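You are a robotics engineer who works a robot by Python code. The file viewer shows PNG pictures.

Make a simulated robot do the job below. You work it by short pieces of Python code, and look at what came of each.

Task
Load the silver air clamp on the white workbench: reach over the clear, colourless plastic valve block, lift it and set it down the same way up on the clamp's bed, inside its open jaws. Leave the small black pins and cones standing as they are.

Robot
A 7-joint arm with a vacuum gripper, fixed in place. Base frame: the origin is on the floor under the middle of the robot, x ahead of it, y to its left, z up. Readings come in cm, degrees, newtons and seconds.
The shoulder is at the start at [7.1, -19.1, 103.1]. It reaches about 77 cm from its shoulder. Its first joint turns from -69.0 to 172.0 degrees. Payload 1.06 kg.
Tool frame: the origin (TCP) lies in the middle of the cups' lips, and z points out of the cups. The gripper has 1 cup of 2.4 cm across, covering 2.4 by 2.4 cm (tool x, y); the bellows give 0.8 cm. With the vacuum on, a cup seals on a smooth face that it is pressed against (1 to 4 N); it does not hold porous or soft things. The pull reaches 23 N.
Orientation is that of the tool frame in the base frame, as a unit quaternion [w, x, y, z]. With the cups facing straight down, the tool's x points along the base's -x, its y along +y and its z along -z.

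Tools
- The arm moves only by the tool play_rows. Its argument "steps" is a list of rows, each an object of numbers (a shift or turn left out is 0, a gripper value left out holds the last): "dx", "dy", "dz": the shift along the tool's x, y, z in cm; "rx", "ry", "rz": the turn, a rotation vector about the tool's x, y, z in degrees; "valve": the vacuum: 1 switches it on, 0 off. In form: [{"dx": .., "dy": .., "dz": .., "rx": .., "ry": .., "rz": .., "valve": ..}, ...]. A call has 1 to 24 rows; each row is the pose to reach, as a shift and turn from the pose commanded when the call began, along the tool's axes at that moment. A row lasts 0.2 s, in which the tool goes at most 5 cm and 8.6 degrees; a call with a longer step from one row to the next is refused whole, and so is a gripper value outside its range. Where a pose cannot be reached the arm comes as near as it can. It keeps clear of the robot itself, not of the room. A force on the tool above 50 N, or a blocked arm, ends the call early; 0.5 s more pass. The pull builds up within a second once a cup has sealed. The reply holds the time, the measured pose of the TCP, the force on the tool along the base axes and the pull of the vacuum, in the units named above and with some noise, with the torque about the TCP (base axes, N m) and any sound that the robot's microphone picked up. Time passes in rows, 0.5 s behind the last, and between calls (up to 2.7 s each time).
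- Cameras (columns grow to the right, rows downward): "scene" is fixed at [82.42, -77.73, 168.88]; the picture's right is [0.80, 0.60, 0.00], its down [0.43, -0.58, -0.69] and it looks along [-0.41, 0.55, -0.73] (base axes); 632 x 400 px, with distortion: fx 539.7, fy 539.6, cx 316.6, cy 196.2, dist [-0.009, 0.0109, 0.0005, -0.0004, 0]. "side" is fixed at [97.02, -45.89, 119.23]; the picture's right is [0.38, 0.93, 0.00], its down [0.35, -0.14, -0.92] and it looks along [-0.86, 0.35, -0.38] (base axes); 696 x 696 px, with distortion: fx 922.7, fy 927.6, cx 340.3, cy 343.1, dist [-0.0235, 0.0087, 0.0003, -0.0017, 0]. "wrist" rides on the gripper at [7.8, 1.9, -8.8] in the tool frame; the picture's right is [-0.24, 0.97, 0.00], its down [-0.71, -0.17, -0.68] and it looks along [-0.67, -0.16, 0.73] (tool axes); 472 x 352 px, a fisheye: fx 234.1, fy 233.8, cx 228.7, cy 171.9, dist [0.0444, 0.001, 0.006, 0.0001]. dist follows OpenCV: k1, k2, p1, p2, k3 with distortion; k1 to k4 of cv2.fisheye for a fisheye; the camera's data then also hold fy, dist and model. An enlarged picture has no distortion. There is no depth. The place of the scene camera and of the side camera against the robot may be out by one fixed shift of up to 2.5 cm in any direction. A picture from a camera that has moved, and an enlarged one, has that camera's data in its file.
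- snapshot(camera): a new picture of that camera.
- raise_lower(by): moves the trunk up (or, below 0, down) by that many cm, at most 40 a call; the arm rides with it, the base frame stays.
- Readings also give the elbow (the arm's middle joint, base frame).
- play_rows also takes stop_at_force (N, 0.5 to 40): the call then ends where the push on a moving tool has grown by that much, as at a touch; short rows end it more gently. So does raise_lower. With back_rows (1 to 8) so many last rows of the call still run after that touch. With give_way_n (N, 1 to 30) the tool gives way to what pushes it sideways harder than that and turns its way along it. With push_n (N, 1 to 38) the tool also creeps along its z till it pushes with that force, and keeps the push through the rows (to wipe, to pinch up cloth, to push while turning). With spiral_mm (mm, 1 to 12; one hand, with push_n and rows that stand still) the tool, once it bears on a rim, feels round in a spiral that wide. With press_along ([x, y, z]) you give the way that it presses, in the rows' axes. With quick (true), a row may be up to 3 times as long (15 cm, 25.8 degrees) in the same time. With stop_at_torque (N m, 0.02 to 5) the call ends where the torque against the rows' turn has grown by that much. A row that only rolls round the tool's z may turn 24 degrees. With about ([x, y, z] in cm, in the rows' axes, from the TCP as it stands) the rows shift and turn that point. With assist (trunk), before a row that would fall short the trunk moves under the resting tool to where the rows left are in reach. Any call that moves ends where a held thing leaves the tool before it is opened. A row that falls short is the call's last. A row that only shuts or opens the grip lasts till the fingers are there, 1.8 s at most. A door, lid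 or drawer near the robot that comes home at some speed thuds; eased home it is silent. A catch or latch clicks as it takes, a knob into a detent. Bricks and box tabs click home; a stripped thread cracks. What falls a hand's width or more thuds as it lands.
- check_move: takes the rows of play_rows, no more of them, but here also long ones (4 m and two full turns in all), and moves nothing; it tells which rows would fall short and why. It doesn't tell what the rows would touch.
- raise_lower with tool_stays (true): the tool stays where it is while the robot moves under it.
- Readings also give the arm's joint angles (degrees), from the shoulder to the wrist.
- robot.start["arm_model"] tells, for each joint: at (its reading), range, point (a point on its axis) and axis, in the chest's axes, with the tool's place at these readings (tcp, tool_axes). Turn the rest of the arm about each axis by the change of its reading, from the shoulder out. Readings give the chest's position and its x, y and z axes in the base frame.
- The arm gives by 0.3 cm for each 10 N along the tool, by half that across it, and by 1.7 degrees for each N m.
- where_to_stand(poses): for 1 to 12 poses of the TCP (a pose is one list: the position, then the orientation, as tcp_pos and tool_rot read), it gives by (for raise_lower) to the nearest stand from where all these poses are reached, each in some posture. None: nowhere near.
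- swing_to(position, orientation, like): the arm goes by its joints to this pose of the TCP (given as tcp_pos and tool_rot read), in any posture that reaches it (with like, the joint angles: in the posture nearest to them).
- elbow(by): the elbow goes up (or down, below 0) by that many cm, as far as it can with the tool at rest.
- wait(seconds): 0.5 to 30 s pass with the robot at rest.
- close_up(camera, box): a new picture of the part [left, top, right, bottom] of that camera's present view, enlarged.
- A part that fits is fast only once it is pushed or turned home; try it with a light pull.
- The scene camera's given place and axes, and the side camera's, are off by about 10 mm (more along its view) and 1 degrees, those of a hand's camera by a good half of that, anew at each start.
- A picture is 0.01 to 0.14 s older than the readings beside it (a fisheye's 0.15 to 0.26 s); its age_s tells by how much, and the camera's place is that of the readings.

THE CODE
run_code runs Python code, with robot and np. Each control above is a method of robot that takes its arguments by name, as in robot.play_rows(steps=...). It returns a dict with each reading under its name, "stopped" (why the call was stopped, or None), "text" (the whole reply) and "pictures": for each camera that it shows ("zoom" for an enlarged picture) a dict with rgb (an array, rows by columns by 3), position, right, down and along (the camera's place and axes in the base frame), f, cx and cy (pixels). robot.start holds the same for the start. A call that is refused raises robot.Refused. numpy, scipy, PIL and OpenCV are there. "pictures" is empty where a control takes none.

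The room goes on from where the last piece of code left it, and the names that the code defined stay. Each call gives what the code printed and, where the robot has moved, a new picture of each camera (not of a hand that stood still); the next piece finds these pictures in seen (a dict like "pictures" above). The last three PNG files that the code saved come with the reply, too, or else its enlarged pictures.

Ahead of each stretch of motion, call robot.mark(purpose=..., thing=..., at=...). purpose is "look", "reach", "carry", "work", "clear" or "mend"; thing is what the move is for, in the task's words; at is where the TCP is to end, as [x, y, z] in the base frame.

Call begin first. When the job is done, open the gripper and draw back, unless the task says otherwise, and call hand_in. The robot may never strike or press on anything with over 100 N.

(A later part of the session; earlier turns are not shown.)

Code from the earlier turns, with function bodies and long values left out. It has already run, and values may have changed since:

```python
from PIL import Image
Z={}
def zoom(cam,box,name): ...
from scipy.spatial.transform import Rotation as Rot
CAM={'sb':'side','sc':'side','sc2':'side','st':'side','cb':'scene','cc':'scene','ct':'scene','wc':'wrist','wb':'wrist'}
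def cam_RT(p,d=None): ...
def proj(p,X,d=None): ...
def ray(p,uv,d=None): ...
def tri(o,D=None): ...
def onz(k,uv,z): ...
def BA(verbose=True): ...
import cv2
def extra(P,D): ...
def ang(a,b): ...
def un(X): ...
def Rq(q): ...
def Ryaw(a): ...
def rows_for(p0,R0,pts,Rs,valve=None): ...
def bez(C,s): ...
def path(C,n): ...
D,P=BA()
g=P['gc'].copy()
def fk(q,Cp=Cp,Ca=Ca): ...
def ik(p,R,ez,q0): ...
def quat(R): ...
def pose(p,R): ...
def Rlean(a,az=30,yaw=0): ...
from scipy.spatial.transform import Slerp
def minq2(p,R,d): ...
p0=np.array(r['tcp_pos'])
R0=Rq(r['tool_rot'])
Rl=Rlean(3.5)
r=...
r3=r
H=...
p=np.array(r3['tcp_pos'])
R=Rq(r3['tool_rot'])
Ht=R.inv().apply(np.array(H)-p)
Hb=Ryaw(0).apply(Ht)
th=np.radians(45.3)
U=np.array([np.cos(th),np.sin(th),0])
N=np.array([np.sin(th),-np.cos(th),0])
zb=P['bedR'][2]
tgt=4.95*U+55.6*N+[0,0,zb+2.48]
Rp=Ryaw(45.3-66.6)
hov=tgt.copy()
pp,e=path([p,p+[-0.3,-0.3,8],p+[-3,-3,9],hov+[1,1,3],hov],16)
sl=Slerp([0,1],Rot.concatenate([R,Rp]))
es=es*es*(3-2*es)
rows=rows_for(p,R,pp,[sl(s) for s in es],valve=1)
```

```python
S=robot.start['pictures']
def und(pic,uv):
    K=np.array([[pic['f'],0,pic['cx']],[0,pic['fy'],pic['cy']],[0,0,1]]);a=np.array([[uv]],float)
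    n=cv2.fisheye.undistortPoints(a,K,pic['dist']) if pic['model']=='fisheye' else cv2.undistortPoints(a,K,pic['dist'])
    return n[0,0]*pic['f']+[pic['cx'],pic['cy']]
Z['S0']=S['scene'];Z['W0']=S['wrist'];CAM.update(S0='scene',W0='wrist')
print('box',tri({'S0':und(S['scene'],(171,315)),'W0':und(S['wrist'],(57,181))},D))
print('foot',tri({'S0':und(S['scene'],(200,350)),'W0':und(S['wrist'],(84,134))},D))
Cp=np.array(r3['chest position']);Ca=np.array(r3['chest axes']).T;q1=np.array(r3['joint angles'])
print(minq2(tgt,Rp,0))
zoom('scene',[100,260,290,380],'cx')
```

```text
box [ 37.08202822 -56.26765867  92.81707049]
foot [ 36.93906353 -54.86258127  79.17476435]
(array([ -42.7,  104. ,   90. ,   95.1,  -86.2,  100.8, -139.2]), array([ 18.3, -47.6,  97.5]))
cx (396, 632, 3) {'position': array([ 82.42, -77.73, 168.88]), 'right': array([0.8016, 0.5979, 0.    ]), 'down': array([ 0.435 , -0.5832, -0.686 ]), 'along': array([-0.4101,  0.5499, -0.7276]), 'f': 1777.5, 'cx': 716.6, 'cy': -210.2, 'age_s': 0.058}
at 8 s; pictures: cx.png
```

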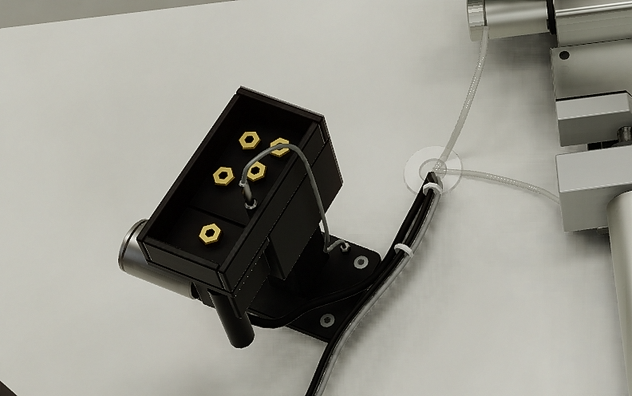

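```python
robot.mark(purpose='carry',thing='clear plastic valve block',at=[float(v) for v in tgt.round(2)])
r=robot.play_rows(steps=rows);print(r['text']);r4=r
zoom('side',[100,390,300,590],'sp')
zoom('scene',[235,235,345,305],'cp')
zoom('wrist',[140,60,320,240],'wp')
```

```text
time: 11.4
tcp_pos: [43.15, -35.62, 88.9]
tool_rot: [0.002, 0.186, 0.982, 0.001]
wrist_force: [-0.1, -0.2, -0.3]
wrist_torque: [0.01, 0.02, 0.0]
pull: 22.6
joint angles: [-25.8, 106.2, 76.6, 92.6, -81.6, 103.3, -139.7]
elbow: [18.47, -47.26, 100.28]
joints allow a turn about the tool's z of: [310.0, -30.0]
trunk travel left (down, up): [-24.6, 24.7]
chest position: [6.76, 0.11, 96.69]
chest axes: [[0.8107, 0.0001, -0.5855], [0.0, 1.0, 0.0001], [0.5855, -0.0001, 0.8107]]
sp (696, 696, 3) {'position': array([ 97.02, -45.89, 119.23]), 'right': array([0.3769, 0.9263, 0.    ]), 'down': array([ 0.355 , -0.1445, -0.9236]), 'along': array([-0.8555,  0.3481, -0.3833]), 'f': 3205.9, 'cx': 835.8, 'cy': -160.7, 'age_s': 0.108}
cp (396, 632, 3) {'position': array([ 82.42, -77.73, 168.88]), 'right': array([0.8016, 0.5979, 0.    ]), 'down': array([ 0.435 , -0.5832, -0.686 ]), 'along': array([-0.4101,  0.5499, -0.7276]), 'f': 3050.4, 'cx': 466.1, 'cy': -219.6, 'age_s': 0.077}
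wp (472, 472, 3) {'position': array([ 36.37, -30.95,  97.7 ]), 'right': array([0.5747, 0.8184, 0.0019]), 'down': array([ 0.5942, -0.4189,  0.6866]), 'along': array([ 0.5626, -0.3936, -0.727 ]), 'f': 546.2, 'cx': 232.0, 'cy': 297.5, 'age_s': 0.151}
at 11 s; pictures: scene, wrist, side, sp.png, cp.png, wp.png
```

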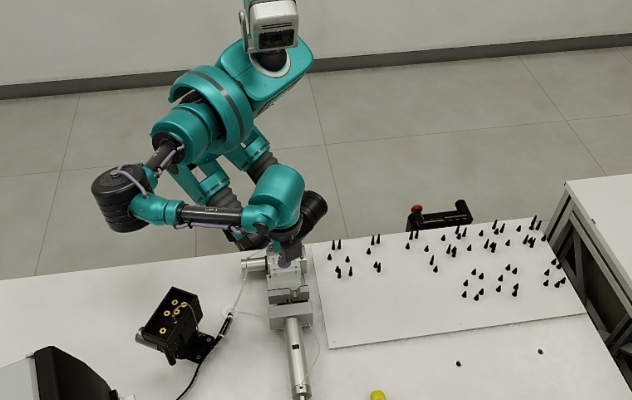

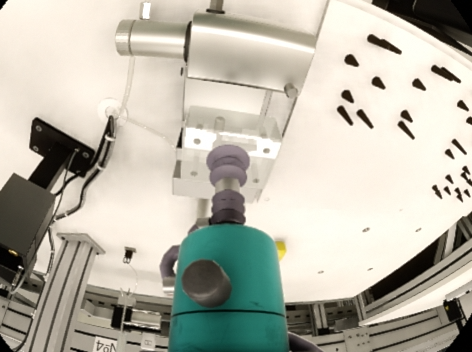

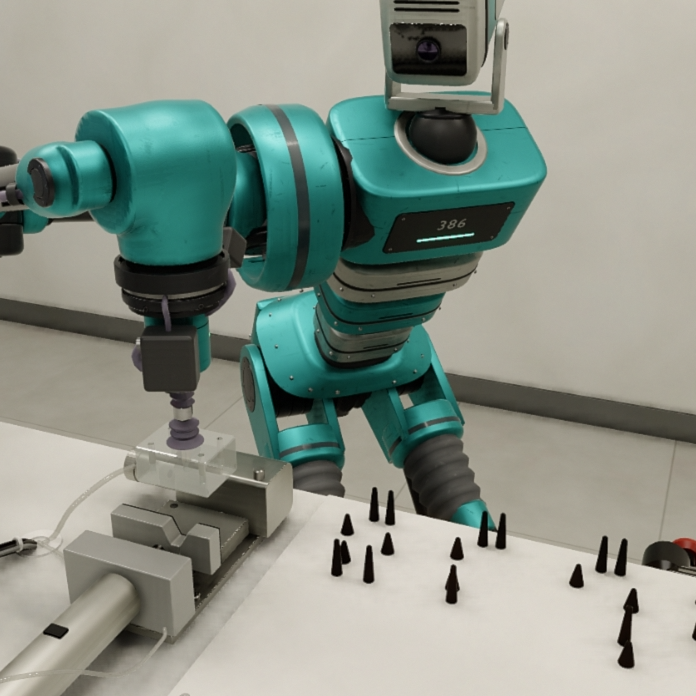

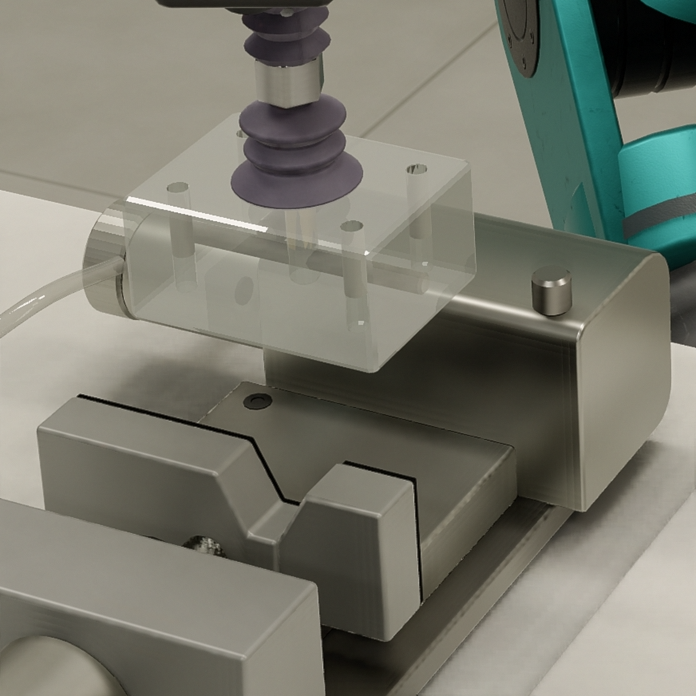

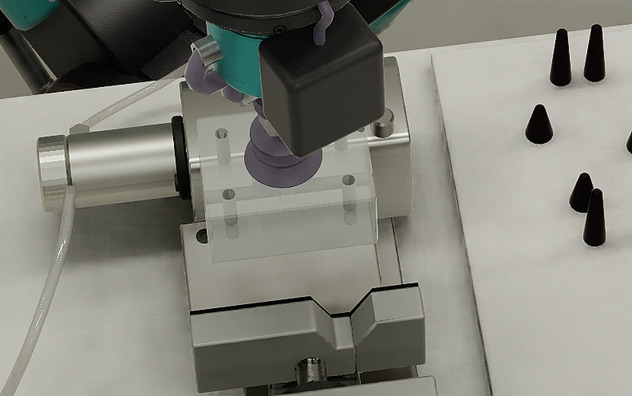

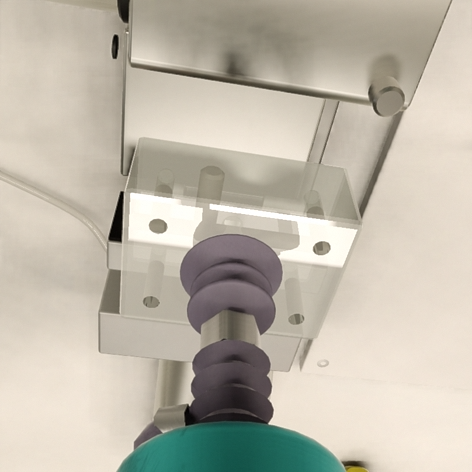

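```python
CAM.update(sp='side',cp='scene',wp='wrist')
H=[tri(o,D) for o in ({'sp':(246,134),'cp':(221,133),'wp':(158,226)},{'sp':(416,169),'wp':(321,248)},{'sp':(177,187),'cp':(229,194),'wp':(151,302)},{'sp':(352,226),'cp':(348,179),'wp':(296,319)})]
for h in H: print(un(h))
print('centre',un(np.mean(H,0)),'tcp',un(np.array(r4['tcp_pos'])),ang(H[0],H[1]),ang(H[2],H[3]))
print('bottom corners',un(tri({'sp':(134,318),'cp':(211,263)},D)),un(tri({'sp':(375,373),'cp':(377,243)},D)))
print('knob',un(tri({'sp':(551,273),'wp':(388,100)},D)),un(P['knob']))
```

```text
[ 3.13 54.44 88.89]
[ 6.87 54.41 88.9 ]
[ 3.13 56.84 88.9 ]
[ 6.92 56.84 88.89]
centre [ 5.01 55.63 88.9 ] tcp [ 5.03 55.73 88.9 ] 45.75496336008946 45.20248703045642
bottom corners [ 2.42 57.63 86.36] [ 7.74 57.71 86.45]
knob [ 8.37 52.04 85.65] [ 8.59 52.27 85.84]
at 11 s; pictures: none, as the robot has not moved
```

```python
p=np.array(r4['tcp_pos']);R=Rq(r4['tool_rot'])
end=p-0.08*N
robot.mark(purpose='carry',thing='clear plastic valve block',at=[float(end[0]),float(end[1]),84.55])
zs=[88.5,88.0,87.5,87.0,86.5,86.0,85.5,85.1,84.8,84.55,84.35,84.15]
pp=[np.r_[(p+(end-p)*min(1,(i+1)/3))[:2],z] for i,z in enumerate(zs)]
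r=robot.play_rows(steps=rows_for(p,R,pp,[R]*len(pp),valve=1),stop_at_force=3);print(r['text']);r5=r
zoom('side',[100,420,300,620],'sq')
zoom('scene',[235,245,345,315],'cq')
zoom('wrist',[140,60,320,240],'wq')
```

```text
time: 14.2
tcp_pos: [42.92, -35.47, 84.59]
tool_rot: [0.002, 0.186, 0.982, 0.001]
wrist_force: [-0.1, -0.4, 0.4]
wrist_torque: [-0.03, -0.03, -0.01]
pull: 23.0
joint angles: [-32.4, 104.3, 77.4, 95.6, -84.0, 97.8, -138.9]
elbow: [18.43, -47.76, 98.74]
joints allow a turn about the tool's z of: [310.0, -30.0]
trunk travel left (down, up): [-24.6, 24.7]
chest position: [6.77, 0.12, 96.64]
chest axes: [[0.8104, 0.0, -0.5858], [0.0, 1.0, 0.0], [0.5858, 0.0, 0.8104]]
stopped in row 12: the force on the tool changed by as much as was asked; the commanded pose now lies on the row's line, as far along as the tool got
sq (696, 696, 3) {'position': array([ 97.02, -45.89, 119.23]), 'right': array([0.3769, 0.9263, 0.    ]), 'down': array([ 0.355 , -0.1445, -0.9236]), 'along': array([-0.8555,  0.3481, -0.3833]), 'f': 3204.6, 'cx': 835.7, 'cy': -264.5, 'age_s': 0.068}
cq (396, 632, 3) {'position': array([ 82.42, -77.73, 168.88]), 'right': array([0.8016, 0.5979, 0.    ]), 'down': array([ 0.435 , -0.5832, -0.686 ]), 'along': array([-0.4101,  0.5499, -0.7276]), 'f': 3050.4, 'cx': 466.1, 'cy': -276.0, 'age_s': 0.104}
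wq (472, 472, 3) {'position': array([ 36.44, -30.76,  93.46]), 'right': array([0.5745, 0.8185, 0.0033]), 'down': array([ 0.5938, -0.4195,  0.6865]), 'along': array([ 0.5633, -0.3924, -0.727 ]), 'f': 546.2, 'cx': 232.0, 'cy': 297.5, 'age_s': 0.178}
at 14 s; pictures: scene, wrist, side, sq.png, cq.png, wq.png
```

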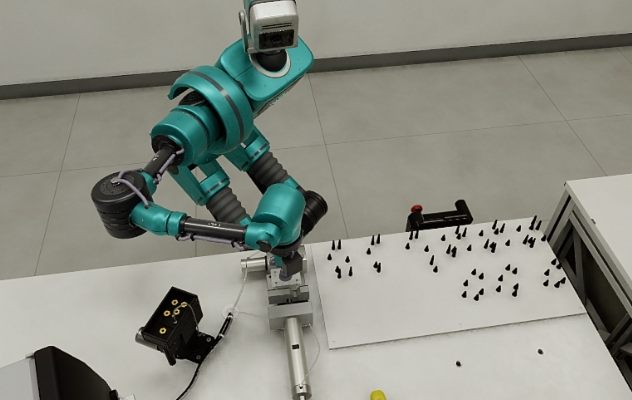

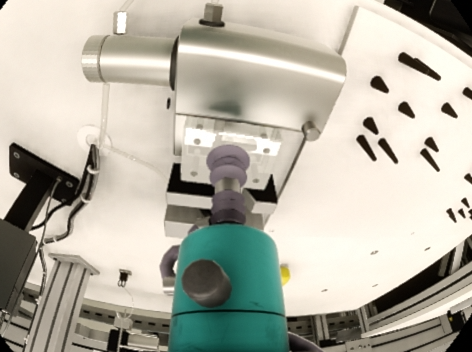

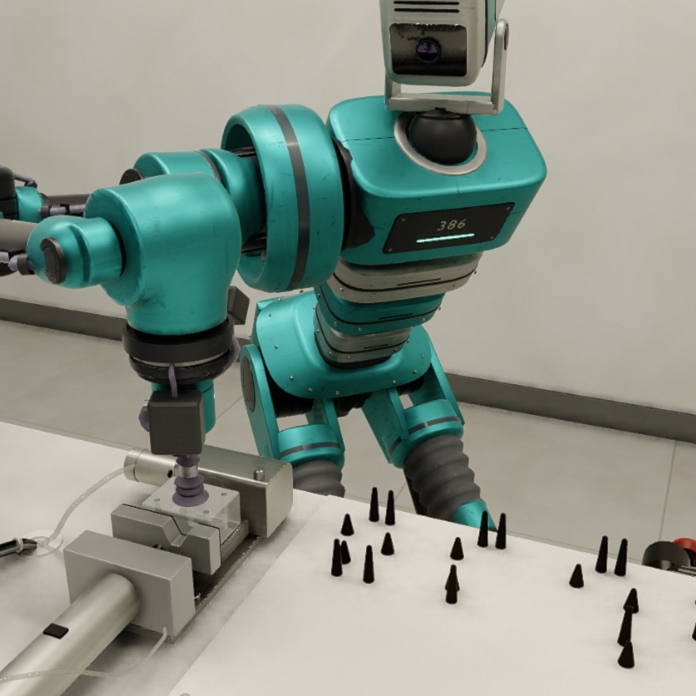

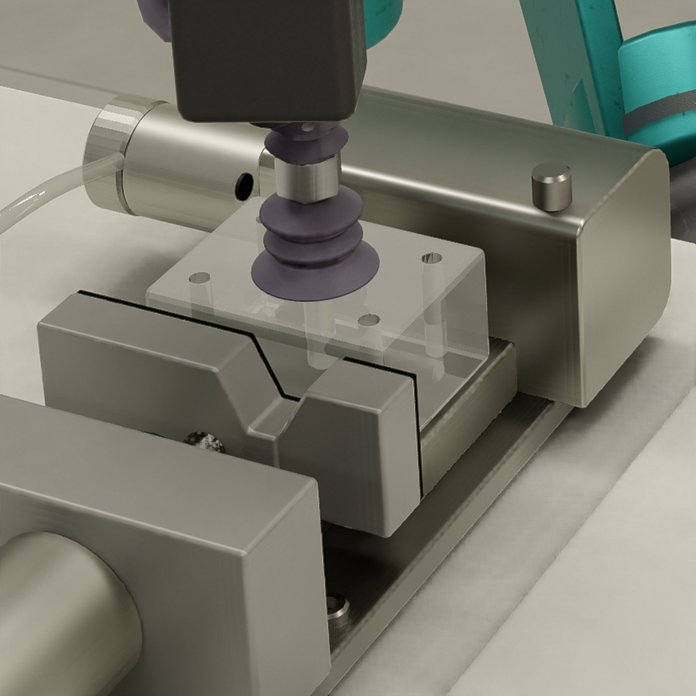

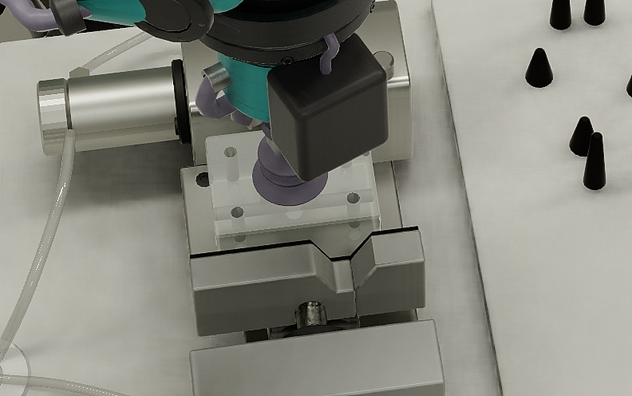

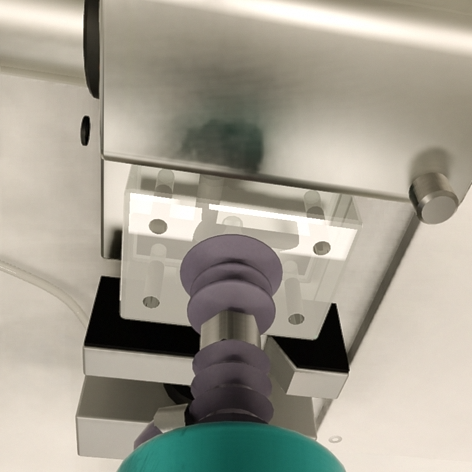

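```python
p=np.array(r5['tcp_pos']);R=Rq(r5['tool_rot'])
up=p+[-1,0.5,13]
pp,e=path([p,p+[0,0,8],up],8)
pp=[p]*3+list(pp)
rows=rows_for(p,R,pp,[R]*len(pp),valve=0)
c=robot.check_move(steps=rows)['text'];print(c)
if c.startswith('every'):
    robot.mark(purpose='clear',thing='clear plastic valve block',at=[float(v) for v in up])
    r=robot.play_rows(steps=rows);print(r['text'])
    zoom('side',[100,420,300,620],'sr')
    zoom('scene',[235,245,345,315],'cr')
    a=S['scene']['rgb'][205:345,305:595];b=robot.snapshot(camera='scene')['pictures']['scene']['rgb'][205:345,305:595]
    Image.fromarray(np.vstack([a,b])).resize((870,840),Image.LANCZOS).save('pins.png')
```

```text
every row is in reach
time: 17.2
tcp_pos: [41.96, -35.09, 97.7]
tool_rot: [0.002, 0.186, 0.982, 0.001]
wrist_force: [-0.6, 0.8, -0.2]
wrist_torque: [0.0, -0.01, 0.02]
pull: 0.0
joint angles: [-11.9, 111.5, 73.4, 86.5, -76.0, 113.5, -139.8]
elbow: [18.91, -46.08, 103.92]
joints allow a turn about the tool's z of: [310.0, -30.0]
trunk travel left (down, up): [-24.6, 24.7]
chest position: [6.76, 0.12, 96.67]
chest axes: [[0.8106, 0.0, -0.5856], [0.0, 1.0, 0.0], [0.5856, 0.0, 0.8106]]
sr (696, 696, 3) {'position': array([ 97.02, -45.89, 119.23]), 'right': array([0.3769, 0.9263, 0.    ]), 'down': array([ 0.355 , -0.1445, -0.9236]), 'along': array([-0.8555,  0.3481, -0.3833]), 'f': 3204.6, 'cx': 835.7, 'cy': -264.5, 'age_s': 0.081}
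cr (396, 632, 3) {'position': array([ 82.42, -77.73, 168.88]), 'right': array([0.8016, 0.5979, 0.    ]), 'down': array([ 0.435 , -0.5832, -0.686 ]), 'along': array([-0.4101,  0.5499, -0.7276]), 'f': 3050.4, 'cx': 466.1, 'cy': -276.0, 'age_s': 0.118}
at 17 s; pictures: scene, wrist, side, sr.png, cr.png, pins.png
```

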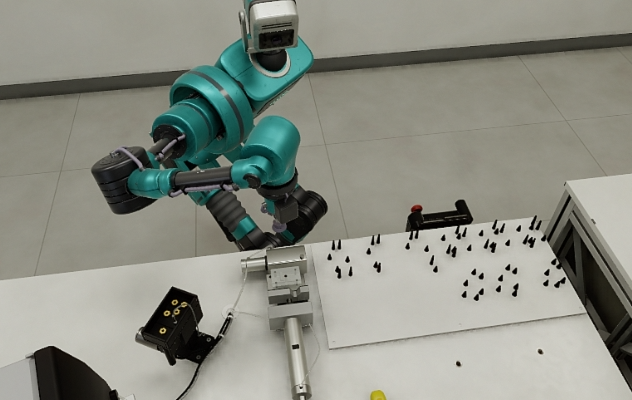

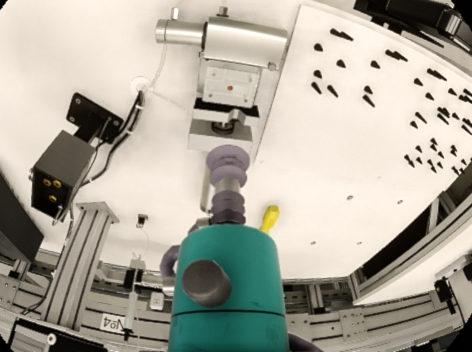

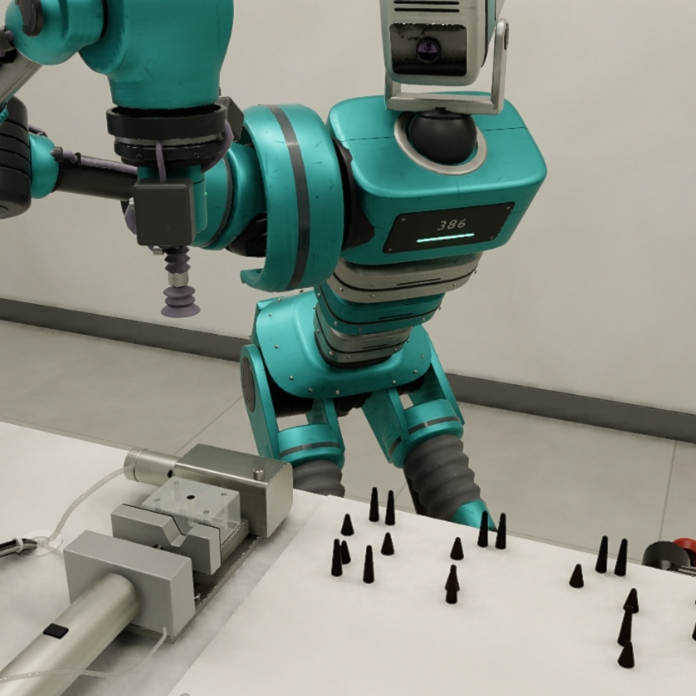

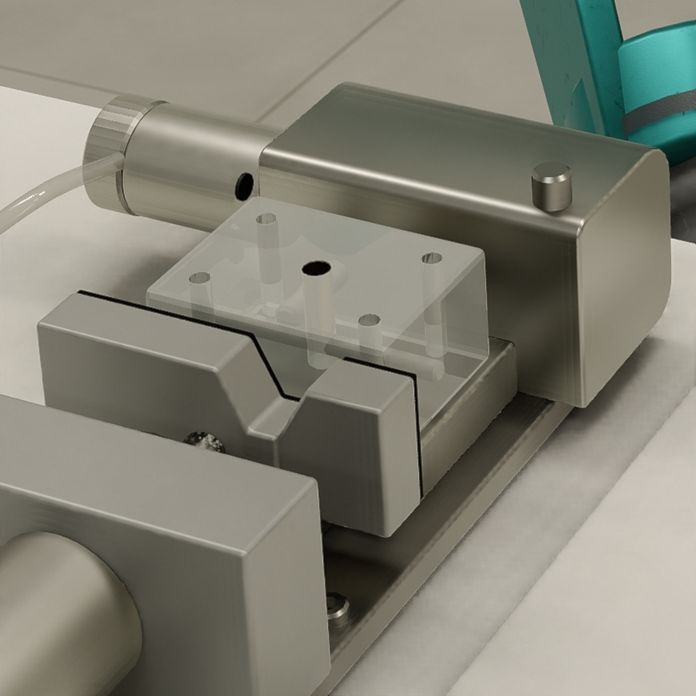

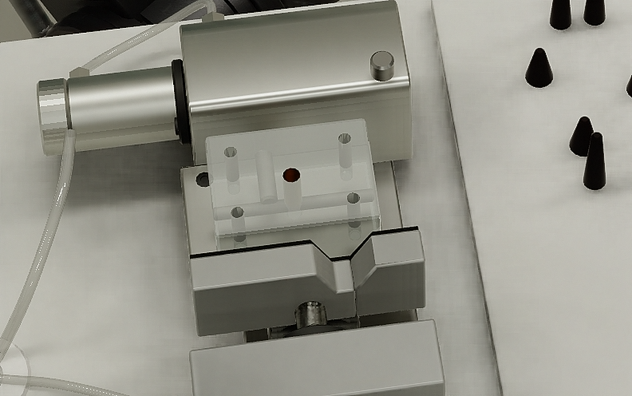

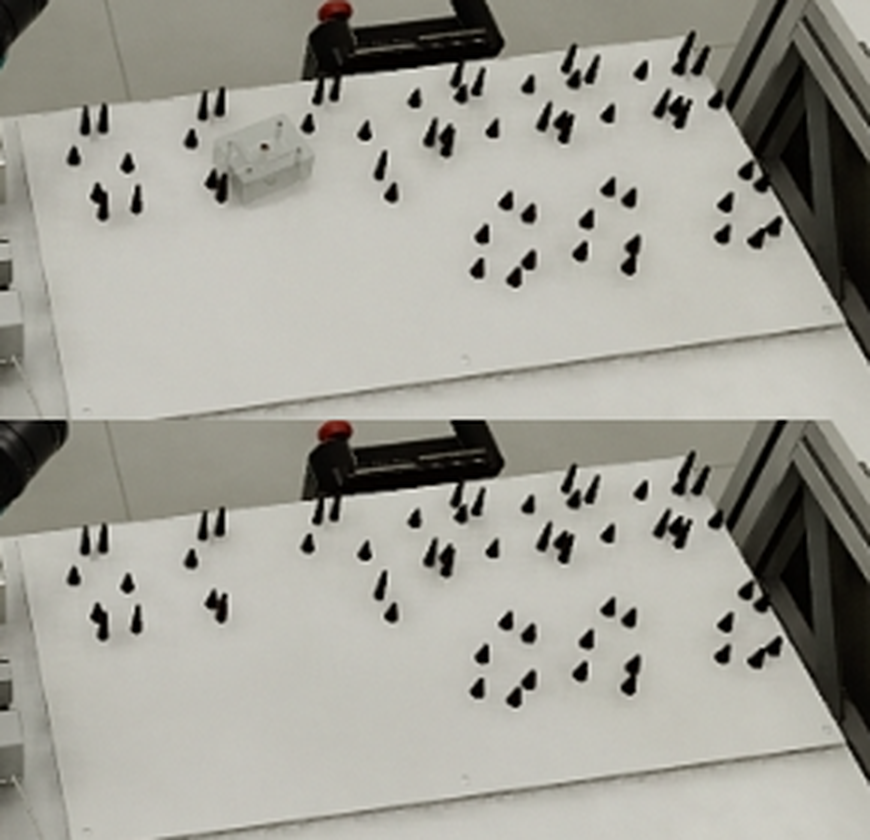

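Request:
hand_in()

```text
Handed in.
```

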